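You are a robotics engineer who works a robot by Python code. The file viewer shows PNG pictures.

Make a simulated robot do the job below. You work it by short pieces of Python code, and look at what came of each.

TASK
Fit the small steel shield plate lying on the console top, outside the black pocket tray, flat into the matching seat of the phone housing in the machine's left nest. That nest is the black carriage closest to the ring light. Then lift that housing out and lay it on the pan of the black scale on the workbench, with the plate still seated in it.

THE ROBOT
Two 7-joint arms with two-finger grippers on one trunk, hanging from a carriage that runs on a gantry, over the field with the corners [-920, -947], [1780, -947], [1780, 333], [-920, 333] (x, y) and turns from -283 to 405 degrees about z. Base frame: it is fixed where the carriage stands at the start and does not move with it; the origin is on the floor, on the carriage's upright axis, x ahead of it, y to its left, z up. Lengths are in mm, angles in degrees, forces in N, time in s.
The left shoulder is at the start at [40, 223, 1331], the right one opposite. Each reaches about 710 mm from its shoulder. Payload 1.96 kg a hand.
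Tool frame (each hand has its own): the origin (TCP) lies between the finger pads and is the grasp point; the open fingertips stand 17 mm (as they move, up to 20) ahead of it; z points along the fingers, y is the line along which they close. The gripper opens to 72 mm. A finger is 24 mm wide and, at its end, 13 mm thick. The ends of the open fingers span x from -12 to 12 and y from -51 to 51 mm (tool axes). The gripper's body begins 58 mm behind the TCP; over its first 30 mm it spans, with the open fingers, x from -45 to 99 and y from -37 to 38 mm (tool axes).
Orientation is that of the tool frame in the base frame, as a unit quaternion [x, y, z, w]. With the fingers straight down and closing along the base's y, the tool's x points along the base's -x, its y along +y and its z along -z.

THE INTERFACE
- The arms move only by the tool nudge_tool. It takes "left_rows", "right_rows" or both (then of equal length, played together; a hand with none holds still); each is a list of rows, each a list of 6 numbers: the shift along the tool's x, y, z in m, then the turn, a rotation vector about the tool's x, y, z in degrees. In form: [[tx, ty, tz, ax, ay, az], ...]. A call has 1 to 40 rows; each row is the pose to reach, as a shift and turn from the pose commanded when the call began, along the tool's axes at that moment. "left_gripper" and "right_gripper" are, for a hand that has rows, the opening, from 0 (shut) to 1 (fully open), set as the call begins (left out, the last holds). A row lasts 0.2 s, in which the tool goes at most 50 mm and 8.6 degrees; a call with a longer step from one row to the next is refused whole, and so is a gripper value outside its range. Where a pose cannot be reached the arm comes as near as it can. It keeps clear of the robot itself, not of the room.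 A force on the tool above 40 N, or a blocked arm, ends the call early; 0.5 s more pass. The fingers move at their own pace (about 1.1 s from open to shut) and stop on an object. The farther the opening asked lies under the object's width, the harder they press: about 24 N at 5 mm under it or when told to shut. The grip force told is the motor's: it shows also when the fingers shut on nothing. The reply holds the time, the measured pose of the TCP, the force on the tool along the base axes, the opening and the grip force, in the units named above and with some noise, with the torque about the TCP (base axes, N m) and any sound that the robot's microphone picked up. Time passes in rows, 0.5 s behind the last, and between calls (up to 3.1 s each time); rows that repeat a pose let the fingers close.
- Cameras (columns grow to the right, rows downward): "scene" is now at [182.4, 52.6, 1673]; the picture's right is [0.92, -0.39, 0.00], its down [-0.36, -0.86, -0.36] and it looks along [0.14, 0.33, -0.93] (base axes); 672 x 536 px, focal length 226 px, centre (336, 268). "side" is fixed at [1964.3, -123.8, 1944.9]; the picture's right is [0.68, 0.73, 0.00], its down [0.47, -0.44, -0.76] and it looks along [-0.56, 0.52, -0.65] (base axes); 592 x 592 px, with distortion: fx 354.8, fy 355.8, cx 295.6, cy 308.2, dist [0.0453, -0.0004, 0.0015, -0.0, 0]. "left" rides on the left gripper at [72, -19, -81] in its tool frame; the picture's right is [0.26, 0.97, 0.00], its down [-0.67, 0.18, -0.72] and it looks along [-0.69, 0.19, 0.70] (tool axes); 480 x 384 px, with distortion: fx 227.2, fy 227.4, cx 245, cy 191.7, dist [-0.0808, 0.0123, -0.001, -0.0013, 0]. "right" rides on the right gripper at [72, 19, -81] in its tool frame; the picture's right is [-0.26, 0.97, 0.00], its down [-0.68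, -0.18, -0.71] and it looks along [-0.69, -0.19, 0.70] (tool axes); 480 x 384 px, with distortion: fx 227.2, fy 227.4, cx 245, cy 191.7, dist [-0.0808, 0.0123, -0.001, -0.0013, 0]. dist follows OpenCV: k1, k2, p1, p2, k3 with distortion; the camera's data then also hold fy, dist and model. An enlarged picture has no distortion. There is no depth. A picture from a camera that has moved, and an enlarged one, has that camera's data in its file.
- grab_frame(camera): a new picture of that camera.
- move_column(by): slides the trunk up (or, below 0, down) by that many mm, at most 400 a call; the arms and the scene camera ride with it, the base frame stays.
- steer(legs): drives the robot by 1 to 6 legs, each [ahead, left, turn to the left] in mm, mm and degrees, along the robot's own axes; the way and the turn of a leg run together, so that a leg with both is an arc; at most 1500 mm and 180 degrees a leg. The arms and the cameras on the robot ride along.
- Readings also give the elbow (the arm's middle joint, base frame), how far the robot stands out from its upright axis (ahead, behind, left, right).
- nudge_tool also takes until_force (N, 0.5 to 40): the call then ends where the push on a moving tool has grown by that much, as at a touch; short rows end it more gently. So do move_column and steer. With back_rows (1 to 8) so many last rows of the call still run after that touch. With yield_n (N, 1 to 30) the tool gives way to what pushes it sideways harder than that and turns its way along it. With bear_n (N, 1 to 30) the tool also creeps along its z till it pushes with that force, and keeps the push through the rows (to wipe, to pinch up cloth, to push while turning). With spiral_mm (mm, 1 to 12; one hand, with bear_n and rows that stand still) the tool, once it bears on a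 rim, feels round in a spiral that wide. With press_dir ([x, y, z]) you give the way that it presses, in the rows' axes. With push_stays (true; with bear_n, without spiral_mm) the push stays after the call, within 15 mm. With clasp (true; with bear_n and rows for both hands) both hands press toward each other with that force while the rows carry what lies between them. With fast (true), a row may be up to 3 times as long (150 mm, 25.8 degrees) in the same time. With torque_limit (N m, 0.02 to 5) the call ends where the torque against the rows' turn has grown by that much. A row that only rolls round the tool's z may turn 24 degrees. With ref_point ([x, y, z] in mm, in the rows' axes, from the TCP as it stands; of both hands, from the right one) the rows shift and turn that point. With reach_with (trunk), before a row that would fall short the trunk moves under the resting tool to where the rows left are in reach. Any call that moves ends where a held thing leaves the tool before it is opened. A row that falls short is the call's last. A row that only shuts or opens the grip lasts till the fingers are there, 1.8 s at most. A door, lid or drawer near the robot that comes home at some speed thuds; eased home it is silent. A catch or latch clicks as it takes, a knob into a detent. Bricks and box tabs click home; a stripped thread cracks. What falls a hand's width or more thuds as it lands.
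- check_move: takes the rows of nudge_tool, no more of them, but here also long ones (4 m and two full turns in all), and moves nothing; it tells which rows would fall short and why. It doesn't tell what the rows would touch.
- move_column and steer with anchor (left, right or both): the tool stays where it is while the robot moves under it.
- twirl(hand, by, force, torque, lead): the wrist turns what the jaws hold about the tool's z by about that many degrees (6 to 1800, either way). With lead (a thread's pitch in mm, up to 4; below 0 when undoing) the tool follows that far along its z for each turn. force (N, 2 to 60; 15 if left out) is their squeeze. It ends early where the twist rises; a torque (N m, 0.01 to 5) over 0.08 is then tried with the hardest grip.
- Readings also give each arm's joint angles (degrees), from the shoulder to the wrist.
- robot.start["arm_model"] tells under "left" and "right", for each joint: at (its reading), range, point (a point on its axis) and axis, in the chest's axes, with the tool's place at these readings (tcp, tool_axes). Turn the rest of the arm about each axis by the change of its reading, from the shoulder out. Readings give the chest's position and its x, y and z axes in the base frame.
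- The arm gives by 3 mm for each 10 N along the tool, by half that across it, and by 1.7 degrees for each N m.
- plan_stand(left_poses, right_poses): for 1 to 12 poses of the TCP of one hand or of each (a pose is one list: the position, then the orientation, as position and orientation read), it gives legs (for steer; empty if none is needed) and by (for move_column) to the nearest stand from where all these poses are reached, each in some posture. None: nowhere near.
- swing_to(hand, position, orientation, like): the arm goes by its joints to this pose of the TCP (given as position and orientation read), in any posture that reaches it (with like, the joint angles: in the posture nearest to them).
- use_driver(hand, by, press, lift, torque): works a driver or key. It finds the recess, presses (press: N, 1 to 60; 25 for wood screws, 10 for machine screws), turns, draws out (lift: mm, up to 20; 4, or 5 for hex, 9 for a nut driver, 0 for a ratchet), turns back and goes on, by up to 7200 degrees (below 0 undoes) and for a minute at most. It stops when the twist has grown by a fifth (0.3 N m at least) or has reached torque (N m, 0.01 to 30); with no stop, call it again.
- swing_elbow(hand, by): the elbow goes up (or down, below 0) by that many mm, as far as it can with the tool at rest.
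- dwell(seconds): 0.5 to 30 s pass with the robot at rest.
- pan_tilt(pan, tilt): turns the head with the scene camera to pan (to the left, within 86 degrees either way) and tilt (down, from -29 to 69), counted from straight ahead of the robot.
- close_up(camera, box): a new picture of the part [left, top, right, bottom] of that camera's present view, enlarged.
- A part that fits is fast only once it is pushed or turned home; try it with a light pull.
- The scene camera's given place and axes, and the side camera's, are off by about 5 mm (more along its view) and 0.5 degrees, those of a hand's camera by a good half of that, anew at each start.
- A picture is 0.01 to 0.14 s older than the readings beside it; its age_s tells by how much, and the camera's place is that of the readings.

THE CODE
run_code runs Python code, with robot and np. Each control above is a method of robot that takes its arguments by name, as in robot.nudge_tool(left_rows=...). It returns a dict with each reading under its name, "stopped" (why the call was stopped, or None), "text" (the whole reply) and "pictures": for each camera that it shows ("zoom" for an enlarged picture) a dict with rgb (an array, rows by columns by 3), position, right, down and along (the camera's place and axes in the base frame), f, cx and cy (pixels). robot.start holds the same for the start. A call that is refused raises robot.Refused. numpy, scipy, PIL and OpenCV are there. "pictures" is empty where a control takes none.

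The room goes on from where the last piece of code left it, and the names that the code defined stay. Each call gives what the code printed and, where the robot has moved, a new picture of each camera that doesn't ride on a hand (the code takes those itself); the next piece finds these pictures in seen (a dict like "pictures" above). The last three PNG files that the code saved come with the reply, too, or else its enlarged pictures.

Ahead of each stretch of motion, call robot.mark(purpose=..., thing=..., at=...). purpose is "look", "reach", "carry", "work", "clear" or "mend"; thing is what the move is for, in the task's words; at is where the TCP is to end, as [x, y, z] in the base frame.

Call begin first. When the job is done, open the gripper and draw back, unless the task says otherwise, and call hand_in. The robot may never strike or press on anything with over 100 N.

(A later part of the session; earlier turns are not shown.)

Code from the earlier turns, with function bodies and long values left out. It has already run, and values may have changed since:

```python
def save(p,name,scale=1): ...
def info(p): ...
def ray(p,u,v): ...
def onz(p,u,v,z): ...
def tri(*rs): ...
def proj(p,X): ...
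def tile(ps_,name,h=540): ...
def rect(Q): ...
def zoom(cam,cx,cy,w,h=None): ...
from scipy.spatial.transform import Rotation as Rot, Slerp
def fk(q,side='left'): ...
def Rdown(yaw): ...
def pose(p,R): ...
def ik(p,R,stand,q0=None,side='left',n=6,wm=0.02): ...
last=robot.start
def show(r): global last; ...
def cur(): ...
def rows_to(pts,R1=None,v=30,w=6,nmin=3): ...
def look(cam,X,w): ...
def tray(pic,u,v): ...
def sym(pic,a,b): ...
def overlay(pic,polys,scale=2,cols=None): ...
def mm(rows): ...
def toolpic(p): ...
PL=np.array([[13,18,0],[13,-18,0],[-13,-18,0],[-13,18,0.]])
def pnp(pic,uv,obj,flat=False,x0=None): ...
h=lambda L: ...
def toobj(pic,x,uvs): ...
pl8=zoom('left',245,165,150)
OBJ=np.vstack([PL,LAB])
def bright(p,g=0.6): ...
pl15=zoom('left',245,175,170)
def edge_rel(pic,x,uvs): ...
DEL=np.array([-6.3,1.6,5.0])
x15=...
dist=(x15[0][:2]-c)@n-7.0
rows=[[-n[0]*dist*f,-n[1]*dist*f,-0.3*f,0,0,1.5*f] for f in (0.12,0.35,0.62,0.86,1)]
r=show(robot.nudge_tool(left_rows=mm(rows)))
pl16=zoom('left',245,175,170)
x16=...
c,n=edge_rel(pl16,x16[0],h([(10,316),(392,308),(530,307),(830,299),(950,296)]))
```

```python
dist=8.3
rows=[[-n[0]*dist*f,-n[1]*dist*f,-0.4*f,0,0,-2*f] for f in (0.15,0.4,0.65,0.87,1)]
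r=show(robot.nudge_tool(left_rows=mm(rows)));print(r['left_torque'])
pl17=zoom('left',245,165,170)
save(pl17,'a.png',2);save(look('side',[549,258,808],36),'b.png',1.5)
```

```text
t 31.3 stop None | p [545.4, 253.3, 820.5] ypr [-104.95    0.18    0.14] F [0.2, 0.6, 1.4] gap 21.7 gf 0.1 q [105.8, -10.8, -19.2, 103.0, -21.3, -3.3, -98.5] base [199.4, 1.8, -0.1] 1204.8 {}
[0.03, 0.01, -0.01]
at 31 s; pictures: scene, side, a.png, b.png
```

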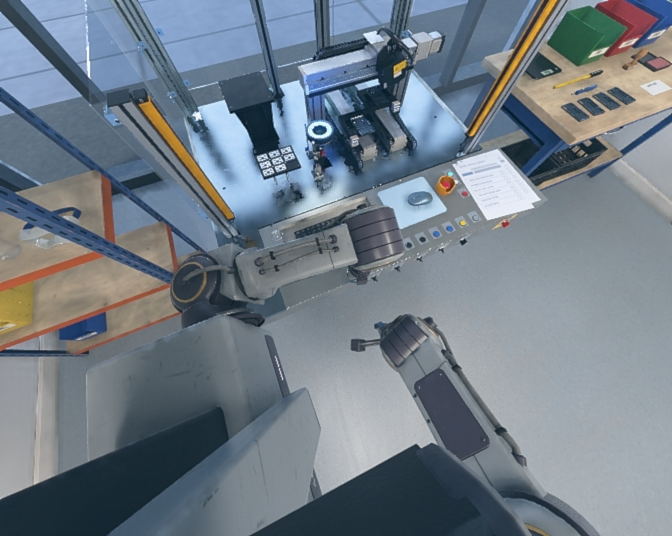

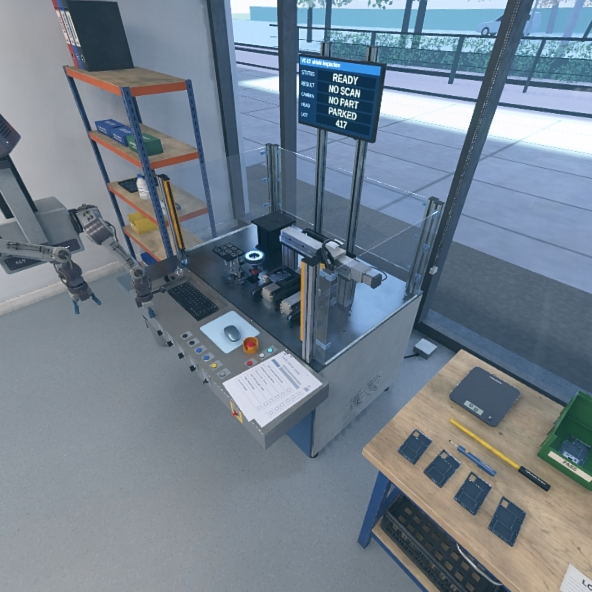

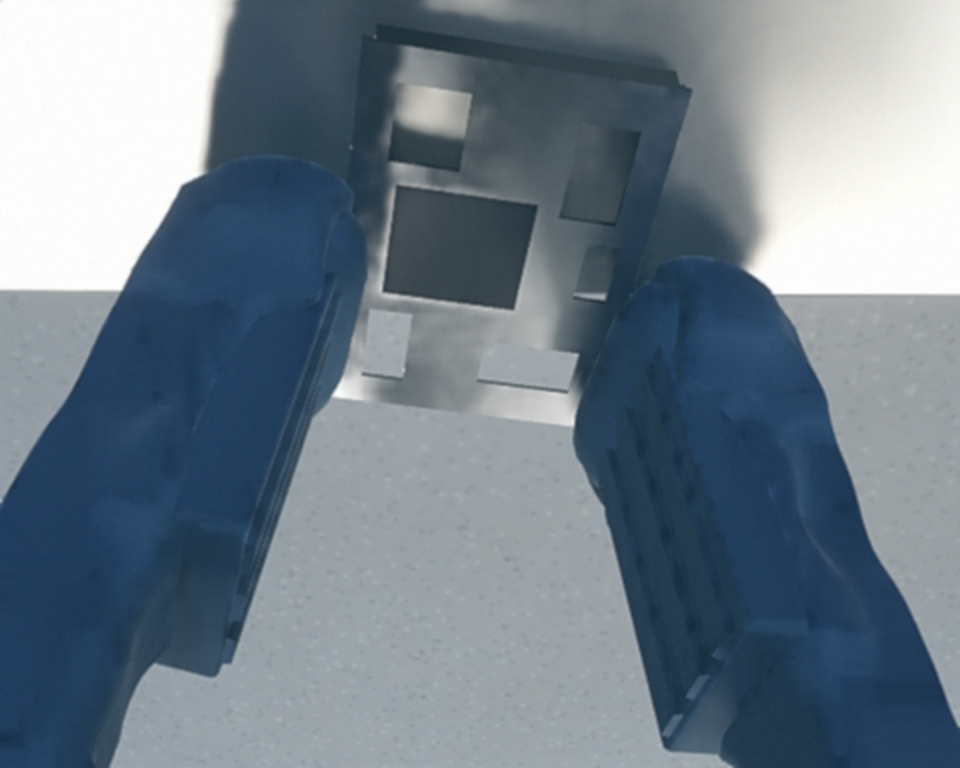

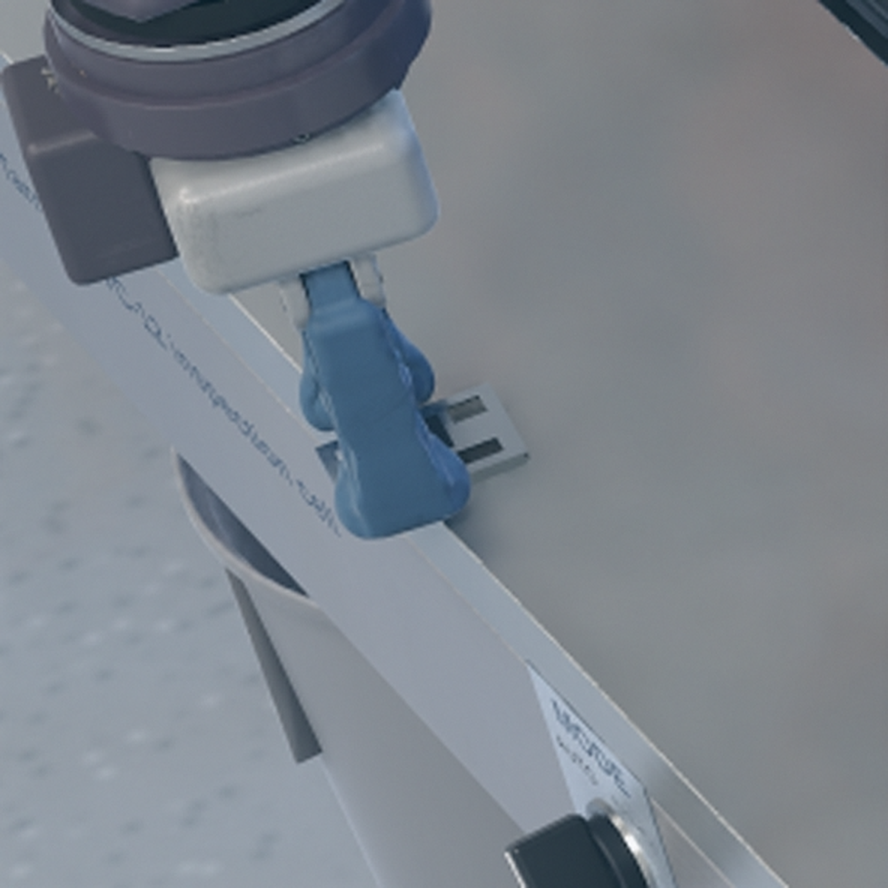

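```python
x17=pnp(pl17,h([(363,38),(333,397),(691,91),(396,185),(383,293),(515,310),(537,206)]),OBJ[[0,1,3,4,5,6,7]],x0=[0,0,15,-90,0,0.]);print(x17)
c,n=edge_rel(pl17,x17[0],h([(10,289),(110,290),(790,294),(950,294)]))
a=look('scene',[546,252,803],42);save(a,'a.png',1.5)
```

```text
(array([ 12.47,  -1.56,  13.34, -96.6 ,  -1.5 ,  -0.3 ]), 1.09)
edge normal(in) angle -14.86 plate axis -6.6 plate centre inside 5.08 tcp inside -0.87
at 31 s; pictures: a.png
```

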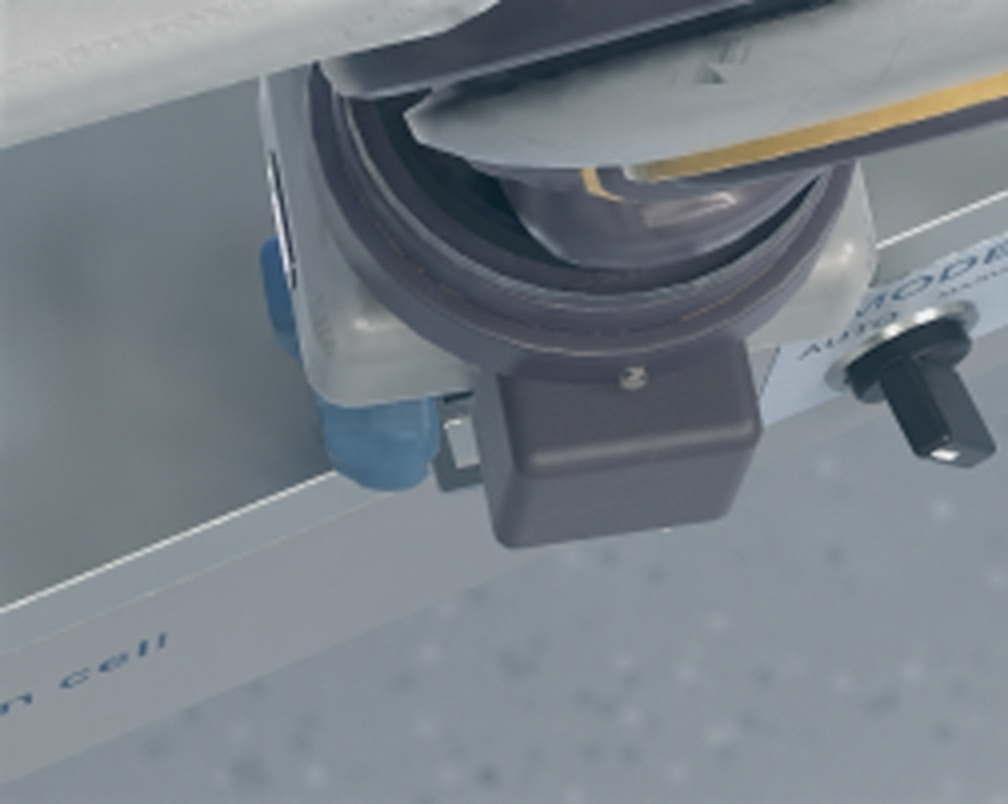

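```python
dist=2.0
rows=[[-n[0]*dist*f,-n[1]*dist*f,0.5*min(1,2*f),0,0,-10*f] for f in (0.2,0.5,0.8,1)]
r=show(robot.nudge_tool(left_rows=mm(rows),ref_point=[6,0,20]));print(r['left_torque'])
pl18=zoom('left',245,160,170)
save(pl18,'a.png',2);save(look('side',[549,258,808],36),'b.png',1.5)
```

```text
t 32.6 stop None | p [546.4, 252.2, 820.1] ypr [-94.78   0.25   0.07] F [-0.8, -0.7, 0.9] gap 21.7 gf 0.0 q [106.4, -9.6, -17.2, 103.1, -19.0, -3.7, -89.3] base [199.4, 1.8, -0.1] 1204.8 {}
[0.0, -0.02, 0.04]
at 33 s; pictures: scene, side, a.png, b.png
```

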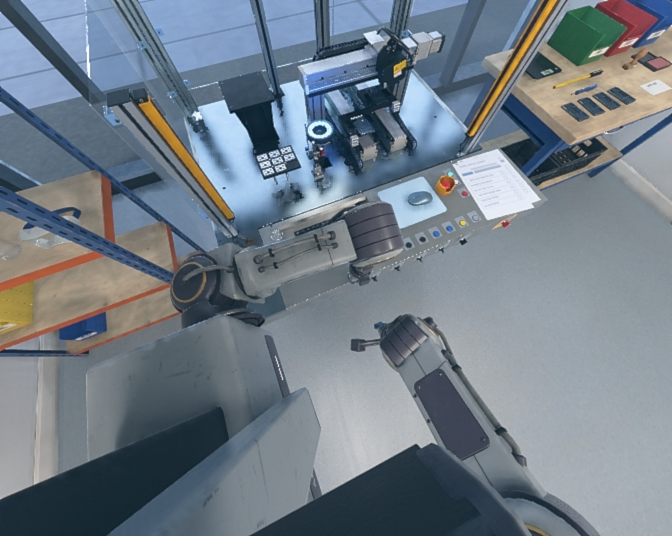

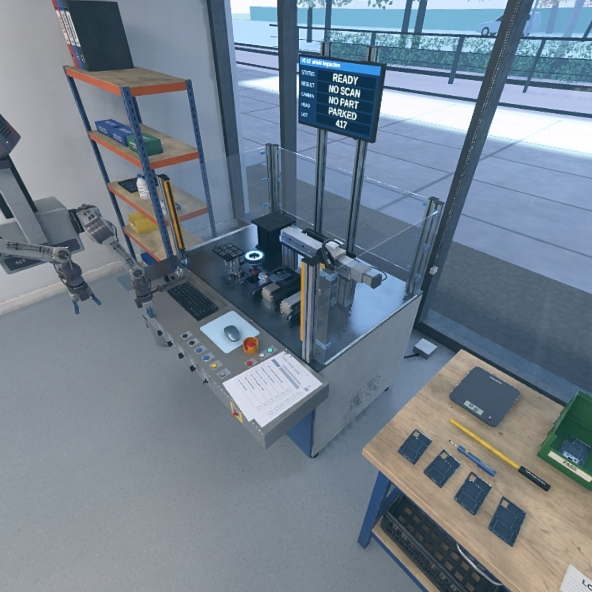

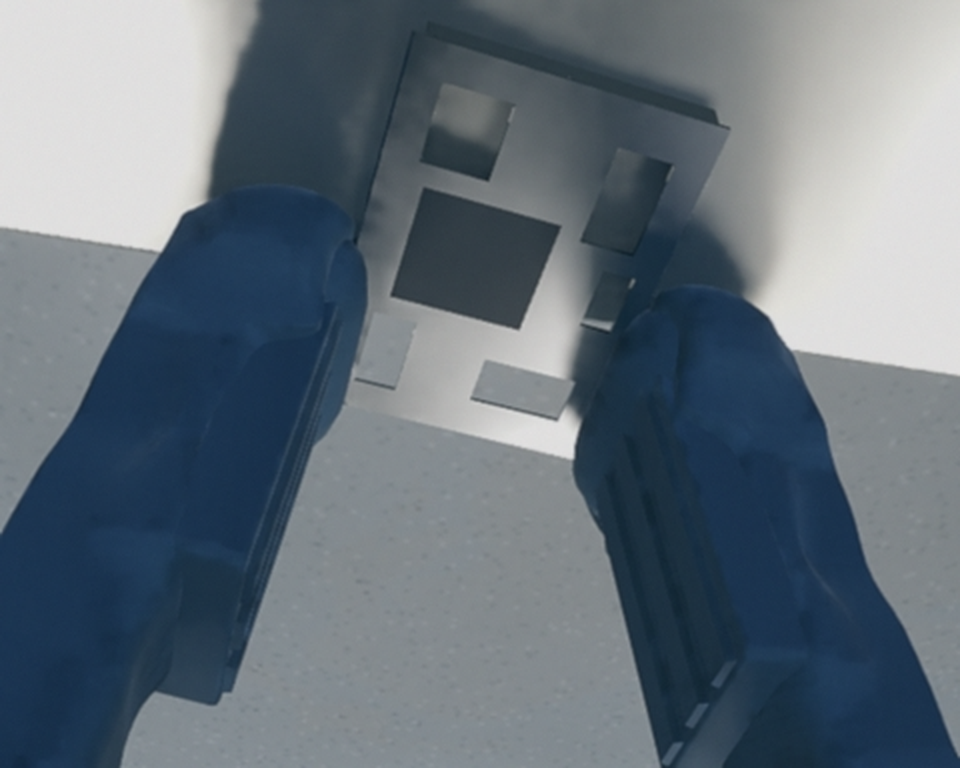

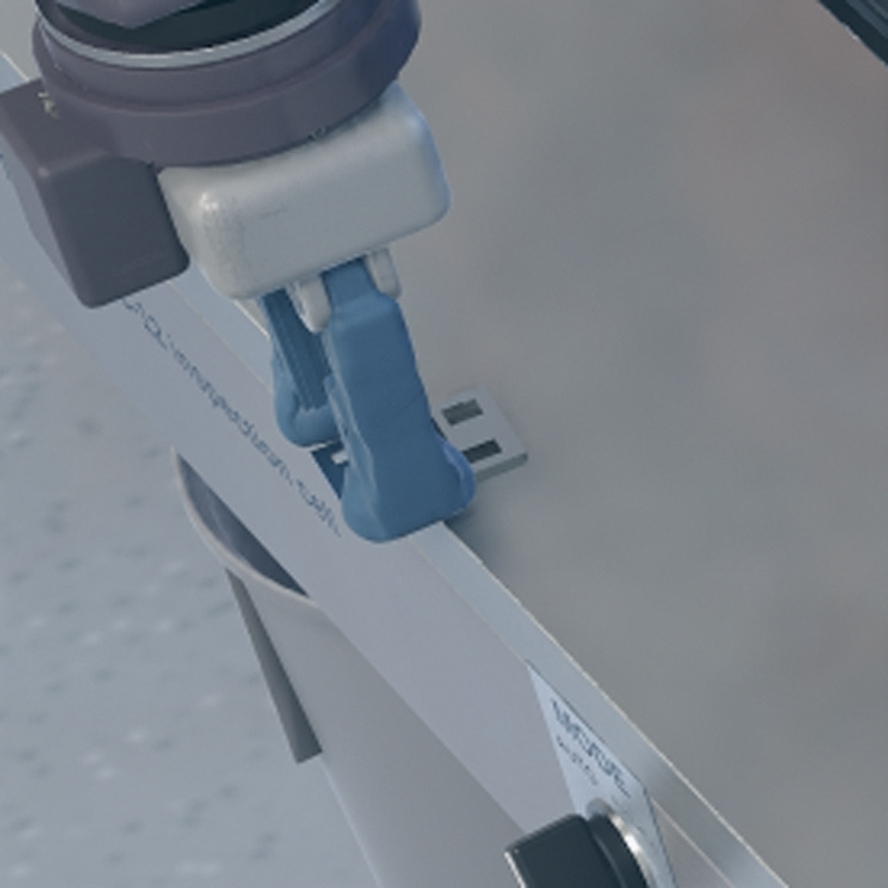

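```python
x18=pnp(pl18,h([(413,34),(343,404),(730,128),(424,188),(390,295),(520,329),(561,225)]),OBJ[[0,1,3,4,5,6,7]],x0=[0,0,15,-90,0,0.]);print(x18)
c,n=edge_rel(pl18,x18[0],h([(5,228),(155,251),(800,351),(955,375)]))
```

```text
(array([ 13.52,  -0.19,  14.32, -91.18,  -5.87,   1.86]), 3.7)
edge normal(in) angle -4.89 plate axis -1.18 plate centre inside 4.67 tcp inside -2.4
at 33 s; pictures: none, as the robot has not moved
```

```python
WIN=toobj(pl8,np.array([8.54,-1.24,12.35,0.48,0,-0.48]),h([(285,350),(345,363),(367,275),(307,263)]));print(WIN)
x18=pnp(pl18,h([(414,35),(730,128),(424,188),(390,295),(520,329),(561,225),(558,420),(470,399),(486,360)]),np.vstack([OBJ[[0,3,4,5,6,7]],WIN[[0]],WIN[[3]],WIN[[2]]]),x0=[0,0,15,-90,0,0.]);print(x18)
c,n=edge_rel(pl18,x18[0],h([(5,228),(155,251),(800,351),(955,375)]))
```

```text
[[-10.07 -13.99   0.  ]
 [-10.02  -9.     0.  ]
 [ -1.07  -9.13   0.  ]
 [ -1.28 -13.85   0.  ]]
(array([ 14.43,  -0.93,  12.87, -88.  ,   1.15,  -0.18]), 0.55)
edge normal(in) angle -4.89 plate axis 2.0 plate centre inside 4.69 tcp inside -3.36
at 33 s; pictures: none, as the robot has not moved
```

```python
dist=1.5
rows=[[-n[0]*dist*f,-n[1]*dist*f,0.5*min(1,2*f),0,0,-9*f] for f in (0.2,0.5,0.8,1)]
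r=show(robot.nudge_tool(left_rows=mm(rows),ref_point=[6,0,20]));print(r['left_torque'])
pl19=zoom('left',245,160,170)
save(pl19,'a.png',2);save(look('side',[549,258,808],36),'b.png',1.5)
```

```text
t 33.8 stop None | p [546.1, 250.0, 821.1] ypr [-85.79   0.08  -0.08] F [0.5, 1.7, 1.4] gap 22.0 gf 0.5 q [106.7, -8.2, -15.5, 102.9, -17.2, -4.2, -81.2] base [199.5, 1.8, -0.1] 1204.8 {}
[0.0, 0.01, 0.01]
at 34 s; pictures: scene, side, a.png, b.png
```

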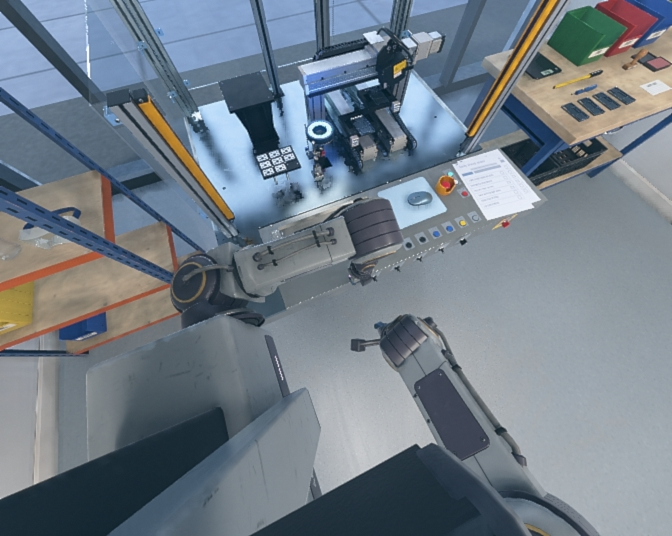

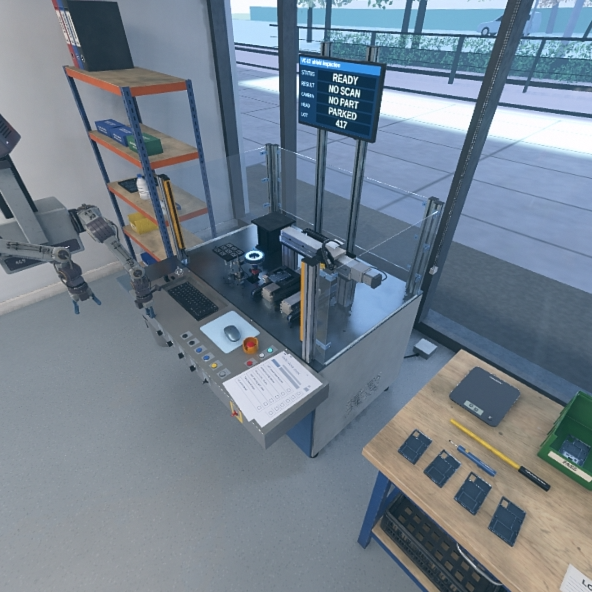

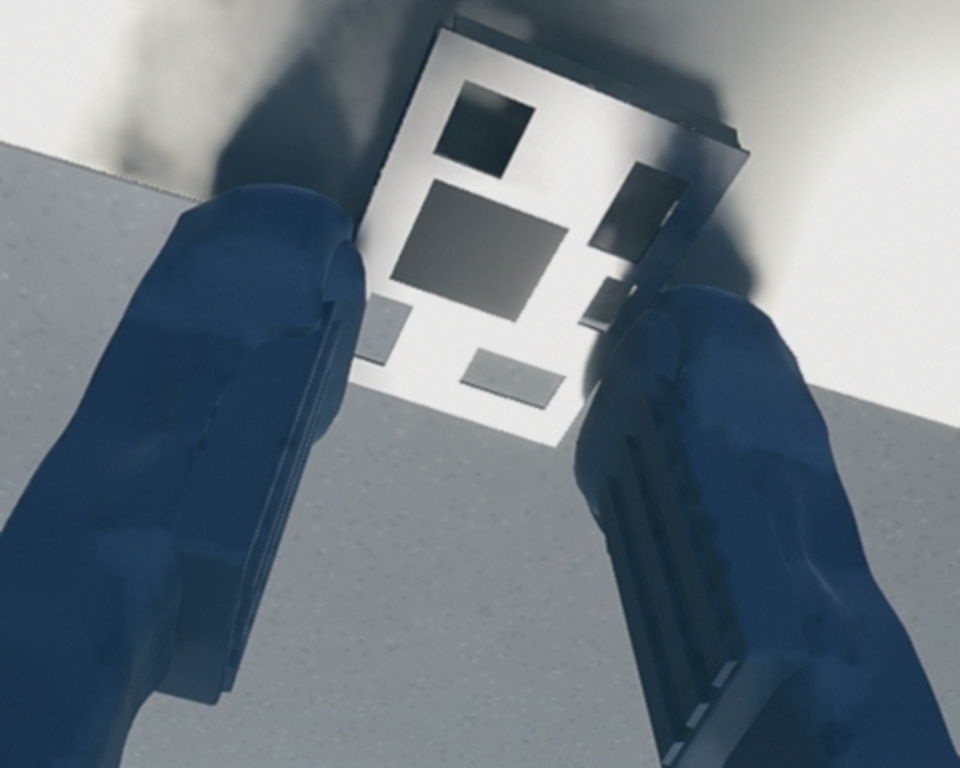

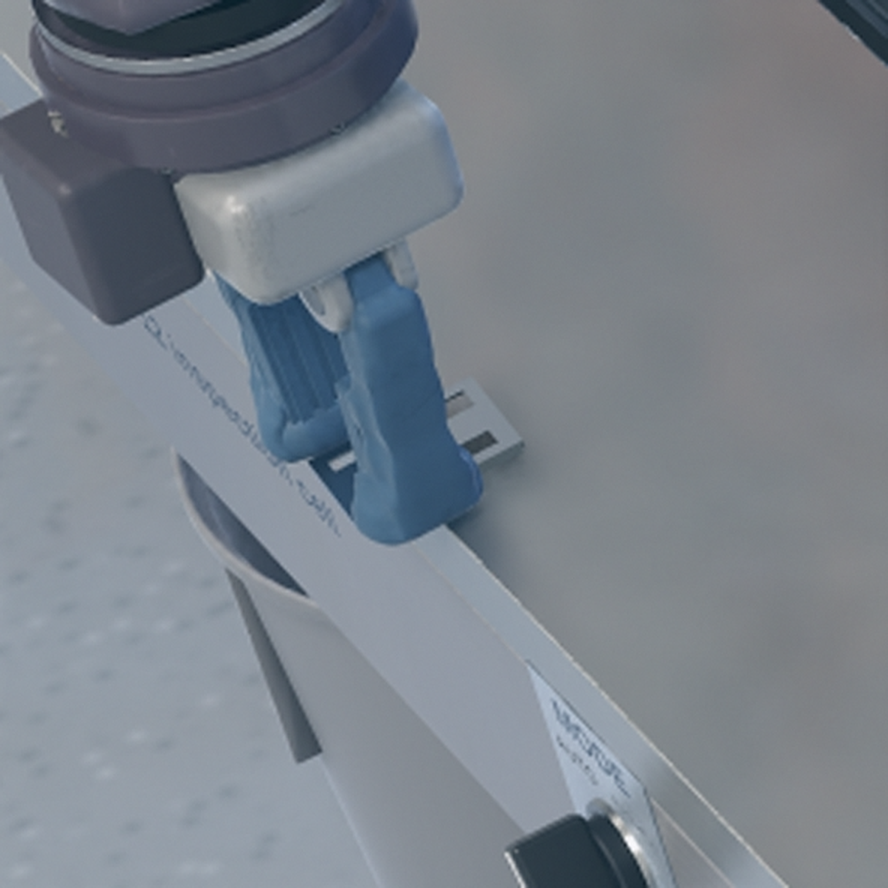

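```python
x19=pnp(pl19,h([(441,27),(555,447),(750,154),(435,179),(388,278),(515,322),(569,229),(543,409),(459,380),(479,347)]),np.vstack([OBJ[[0,2,3,4,5,6,7]],WIN[[0]],WIN[[3]],WIN[[2]]]),x0=[0,0,15,-90,0,0.]);print(x19)
xx=x19[0].copy()
print(Rot.from_euler('ZYX',xx[3:],degrees=True).apply(PL)+xx[:3])
for z in (xx[2],xx[2]+0.4):
    xx[2]=z;c,n=edge_rel(pl19,xx,h([(5,142),(195,199),(812,385),(955,427)]))
a=look('scene',[546,252,803],42);save(a,'a.png',1.5)
```

```text
(array([ 15.57,  -1.09,  11.97, -82.7 ,   0.56,  -6.3 ]), 0.71)
[[ 34.97 -11.69   9.87]
 [ -0.52 -16.28  13.82]
 [ -3.83   9.51  14.07]
 [ 31.66  14.1   10.12]]
edge normal(in) angle 4.06 plate axis 7.3 plate centre inside 3.72 tcp inside -5.56
edge normal(in) angle 4.06 plate axis 7.3 plate centre inside 3.97 tcp inside -5.31
at 34 s; pictures: a.png
```

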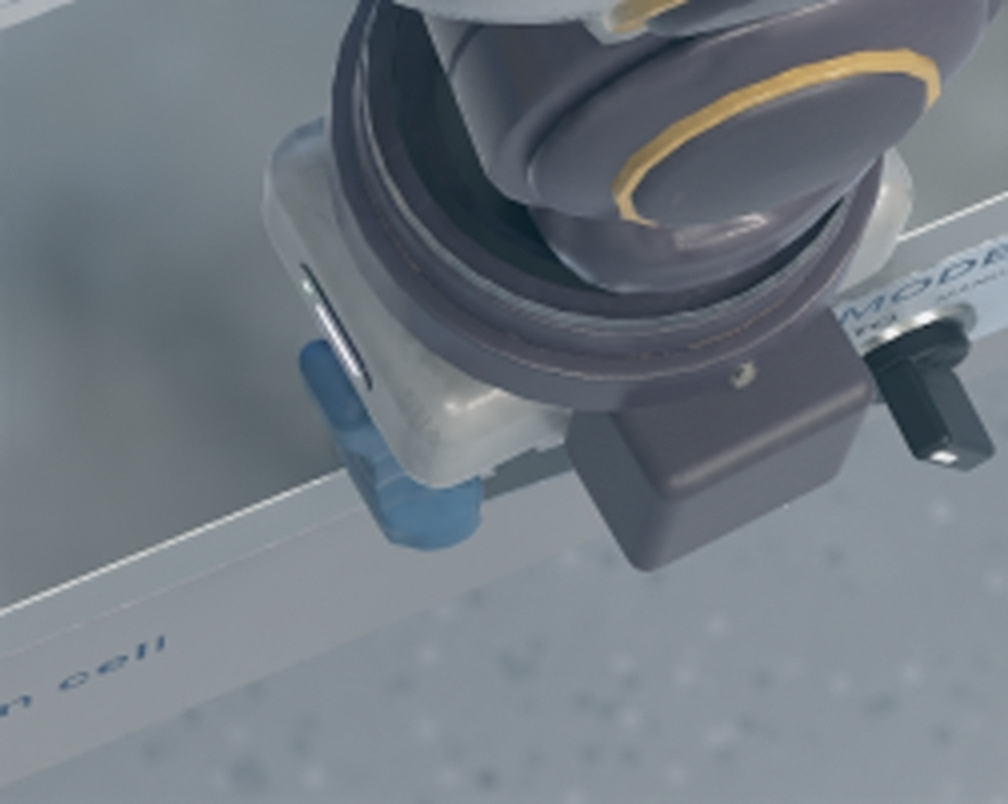

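```python
robot.mark(purpose='reach',thing='shield plate',at=[545,242,816])
r=show(robot.nudge_tool(left_rows=mm([[0,0,-1],[0,0,-2],[0,0,-3]])))
pl20=zoom('left',245,155,170)
save(pl20,'a.png',2);save(look('side',[549,258,808],36),'b.png',1.5)
```

```text
t 34.8 stop None | p [548.0, 250.5, 821.2] ypr [-85.79   0.     0.  ] F [-0.1, 0.4, -0.2] gap 21.6 gf 0.1 q [107.0, -8.1, -15.6, 103.0, -17.4, -4.5, -81.3] base [199.4, 1.8, -0.1] 1204.8 {}
at 35 s; pictures: scene, side, a.png, b.png
```

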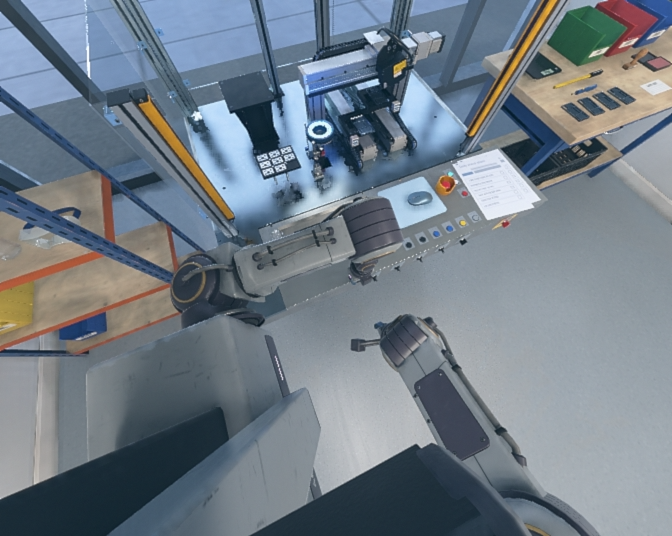

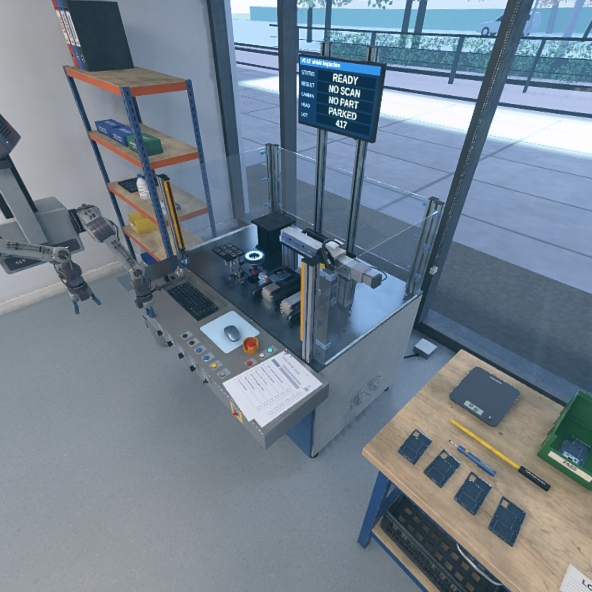

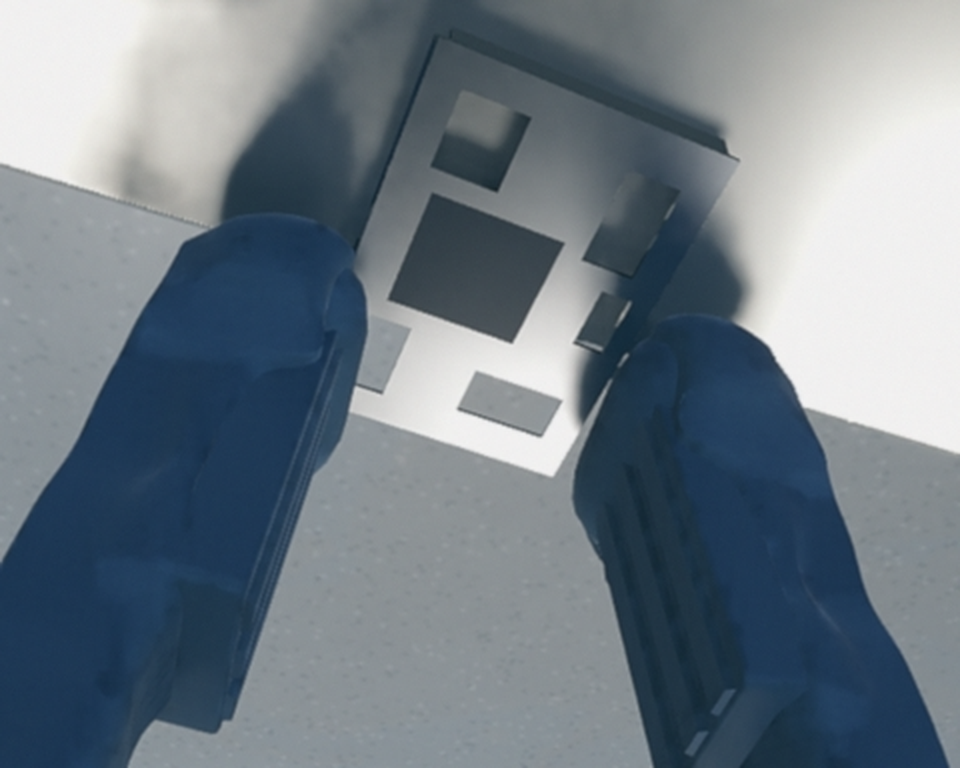

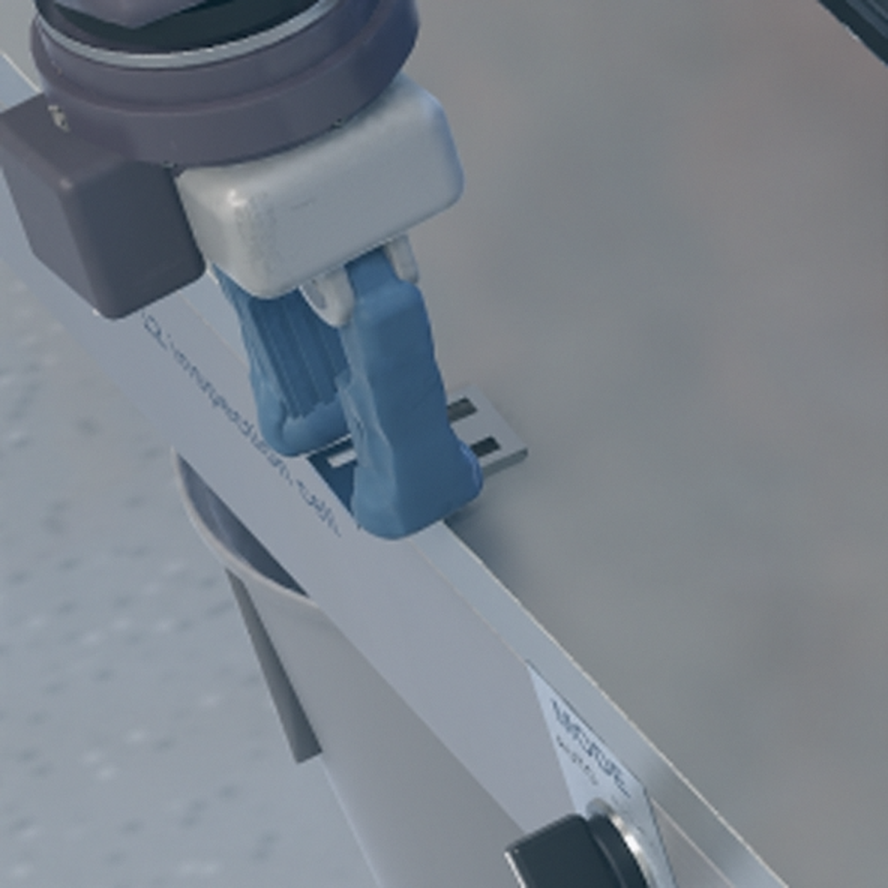

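```python
O10=np.vstack([OBJ[[0,2,3,4,5,6,7]],WIN[[0]],WIN[[3]],WIN[[2]]])
x20=pnp(pl20,h([(438,38),(552,478),(740,161),(432,193),(387,299),(512,343),(564,243),(541,437),(457,407),(477,371)]),O10,x0=[0,0,15,-90,0,0.]);print(x20)
c,n=edge_rel(pl20,x20[0],h([(5,164),(210,225),(808,408),(955,452)]))
a=zoom('left',210,160,80);q=toolpic(a)
for uv in h([(657,130),(658,200),(630,315),(603,430),(570,485)]):
    o,d=ray(q,*uv);print(o+d*(6.3-o[0])/d[0],onz(q,*uv,6))
b=zoom('left',280,175,80);q=toolpic(b)
for uv in h([(1322-960,100),(1280-960,200),(1238-960,295),(1224-960,380)]):
    o,d=ray(q,*uv);print(o+d*(6.3-o[0])/d[0],onz(q,*uv,6))
tile([bright(a),bright(b)],'a.png',768)
```

```text
(array([ 15.26,  -1.24,  14.02, -82.95,  -0.13,  -0.67]), 0.75)
edge normal(in) angle 4.2 plate axis 7.05 plate centre inside 4.11 tcp inside -4.85
[  6.3  -12.03  21.42] [ 16.19 -13.08   6.  ]
[  6.3  -11.65  16.18] [ 13.18 -12.42   6.  ]
[  6.3  -12.28   7.79] [  7.63 -12.41   6.  ]
[  6.3  -12.8    0.25] [  1.65 -12.36   6.  ]
[  6.3  -13.77  -3.33] [ -1.6  -13.15   6.  ]
[ 6.3  13.23 19.65] [15.21  8.86  6.  ]
[ 6.3  10.63 11.42] [10.15  8.89  6.  ]
[6.3  8.3  4.32] [5.   8.83 6.  ]
[ 6.3   7.38 -1.2 ] [0.37 9.76 6.  ]
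at 35 s; pictures: a.png
```

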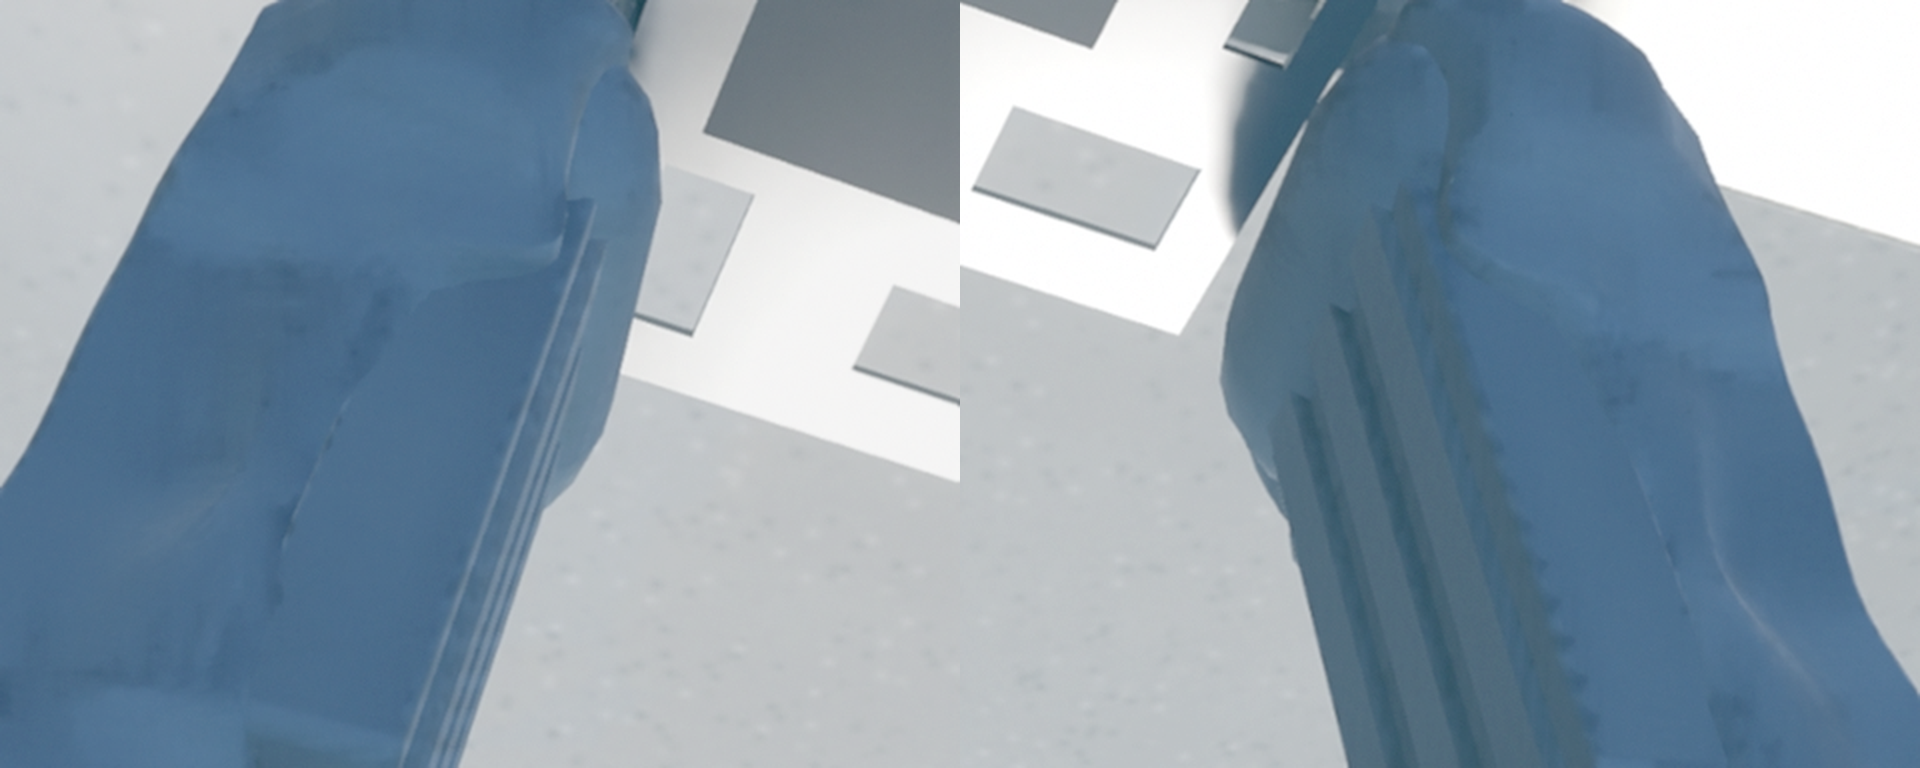

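```python
rows=[[0,0,-0.6,0,0,0],[-1,-0.2,-0.8,0,0,0.8],[-4,-0.9,-0.6,0,0,3],[-7,-1.6,0.8,0,0,5],[-8,-1.9,3.2,0,0,5.8],[-8,-1.9,5.4,0,0,5.8],[-8,-1.9,6.6,0,0,5.8]]
r=show(robot.nudge_tool(left_rows=mm(rows),left_gripper=33/72,until_force=5));print(r['left_torque'])
pl21=zoom('left',245,150,190)
save(pl21,'a.png',2);save(look('side',[549,252,808],36),'b.png',1.5);save(look('scene',[546,245,803],42),'c.png',1.5)
```

```text
t 36.9 stop None | p [546.0, 242.6, 816.5] ypr [-91.3   -0.    -0.16] F [0.4, -0.3, 3.6] gap 32.3 gf 0.1 q [105.9, -9.9, -15.6, 102.5, -17.7, -3.9, -84.9] base [199.4, 1.8, -0.1] 1204.9 {}
[-0.01, 0.1, 0.06]
at 37 s; pictures: scene, side, a.png, b.png, c.png
```

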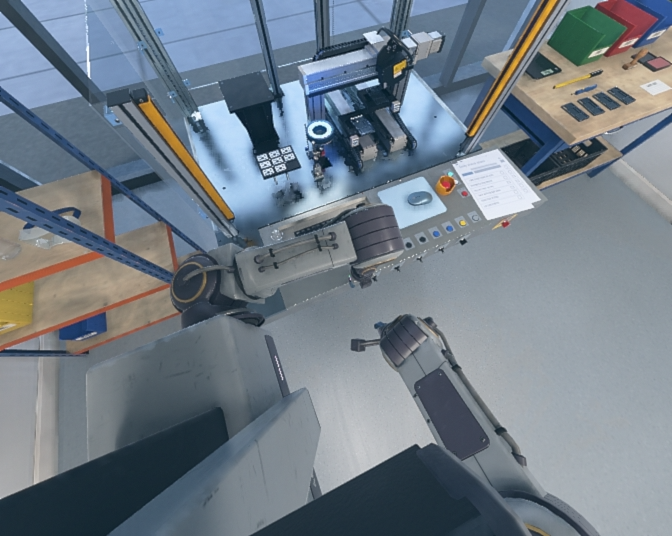

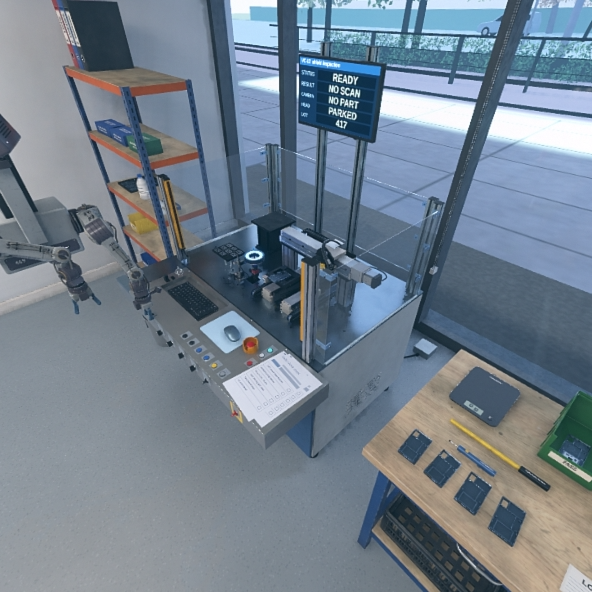

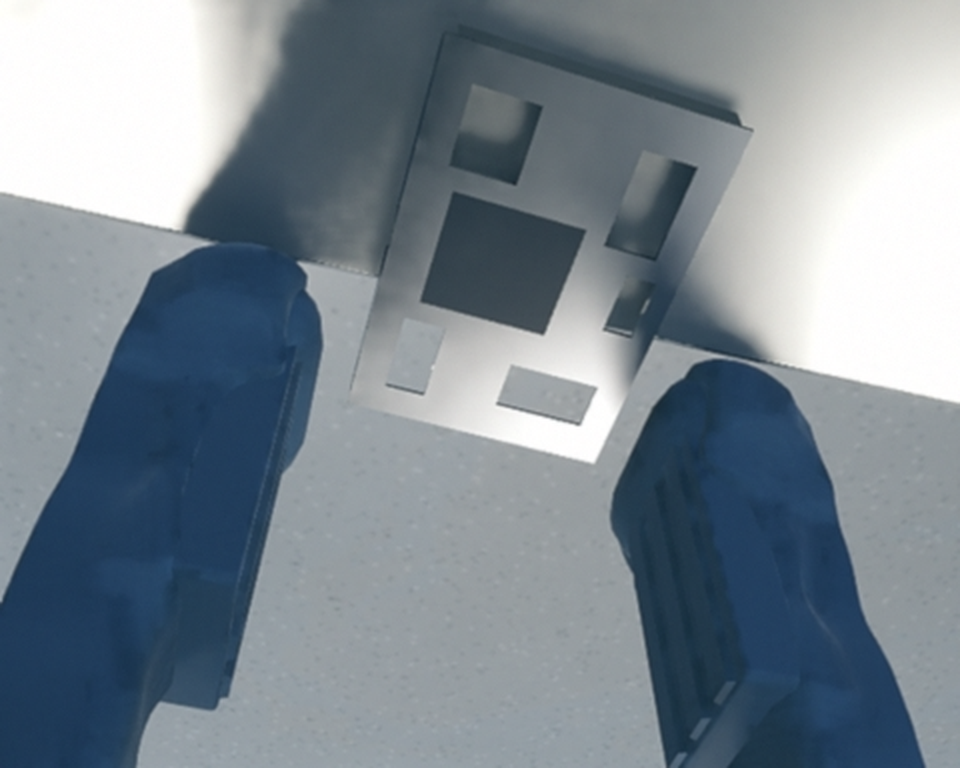

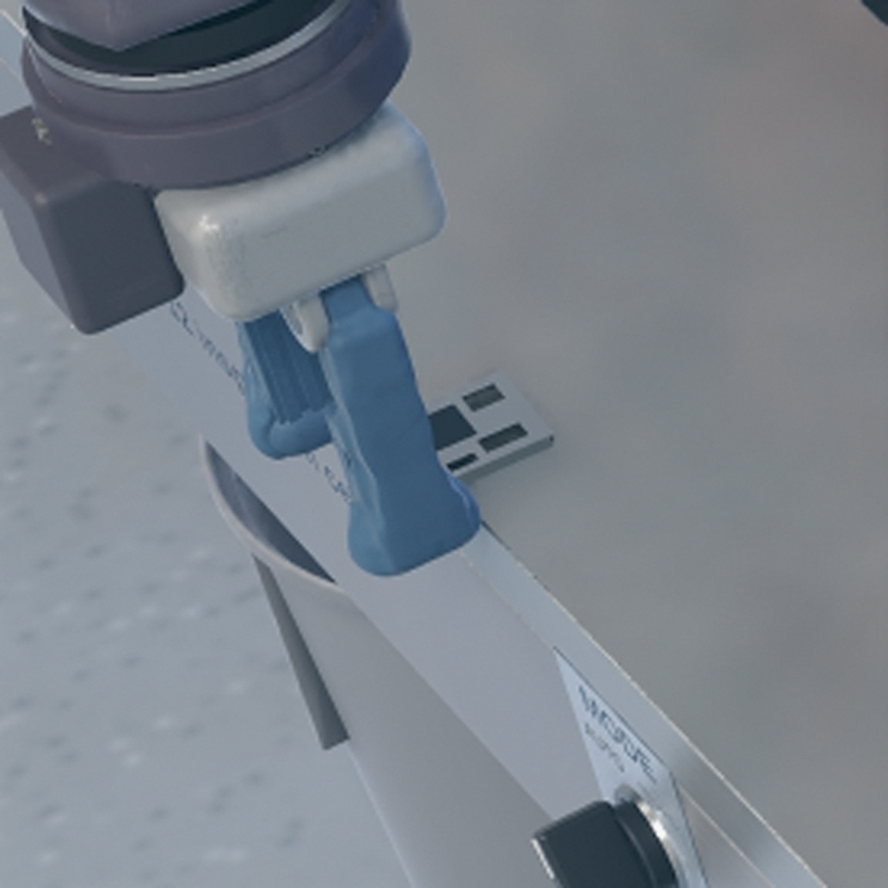

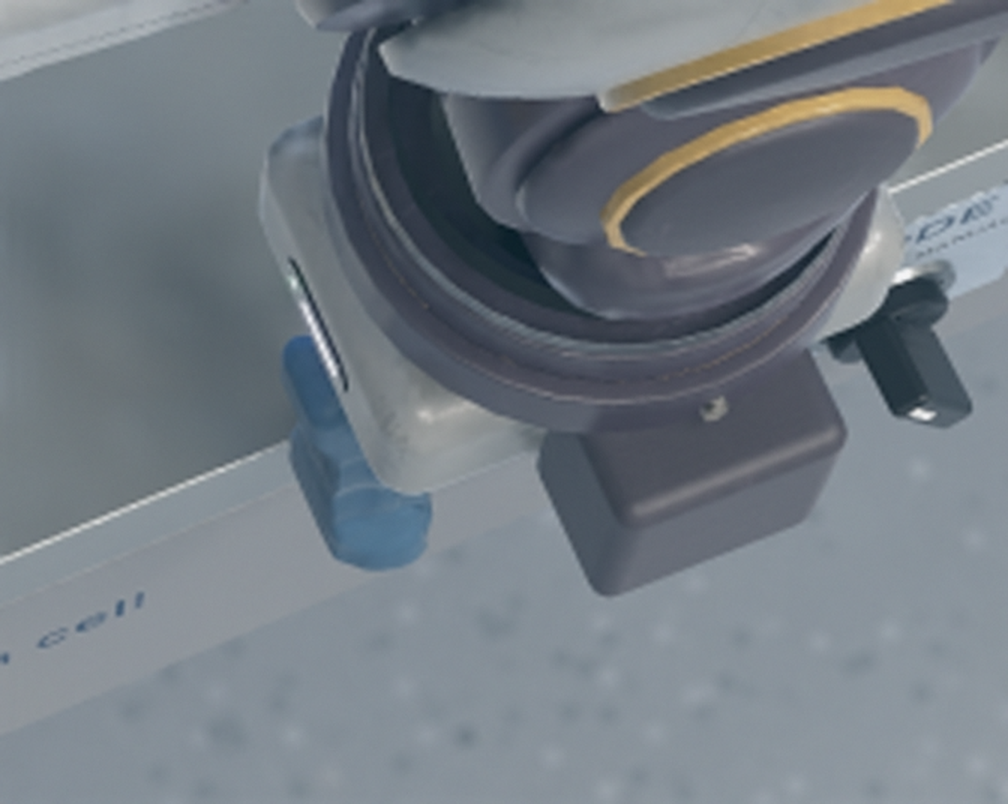

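```python
x21=pnp(pl21,h([(444,34),(595,463),(753,130),(453,192),(420,301),(544,334),(586,230),(580,425),(496,404),(513,365)]),O10,x0=[0,0,15,-90,0,0.]);print(x21)
c,n=edge_rel(pl21,x21[0],h([(5,193),(180,232),(370,275),(660,338),(800,367),(955,401)]))
```

```text
(array([ 23.5 ,  -0.86,   8.87, -88.68,  -0.06,  -0.52]), 0.66)
edge normal(in) angle -1.46 plate axis 1.32 plate centre inside 4.23 tcp inside -12.95
at 37 s; pictures: none, as the robot has not moved
```

```python
r=show(robot.nudge_tool(left_rows=mm([[-0.9,0.4,0.3],[-1.0,0.5,0.8]])));print(r['left_torque'])
pl22=zoom('left',245,150,190)
save(pl22,'a.png',2)
```

```text
t 37.7 stop None | p [546.3, 239.6, 814.8] ypr [-91.3   -0.    -0.16] F [-0.4, 0.3, -0.2] gap 32.3 gf 0.1 q [105.6, -10.0, -15.4, 102.2, -17.6, -3.9, -84.7] base [199.4, 1.8, -0.1] 1204.8 {}
[0.03, 0.0, 0.02]
at 38 s; pictures: scene, side, a.png
```

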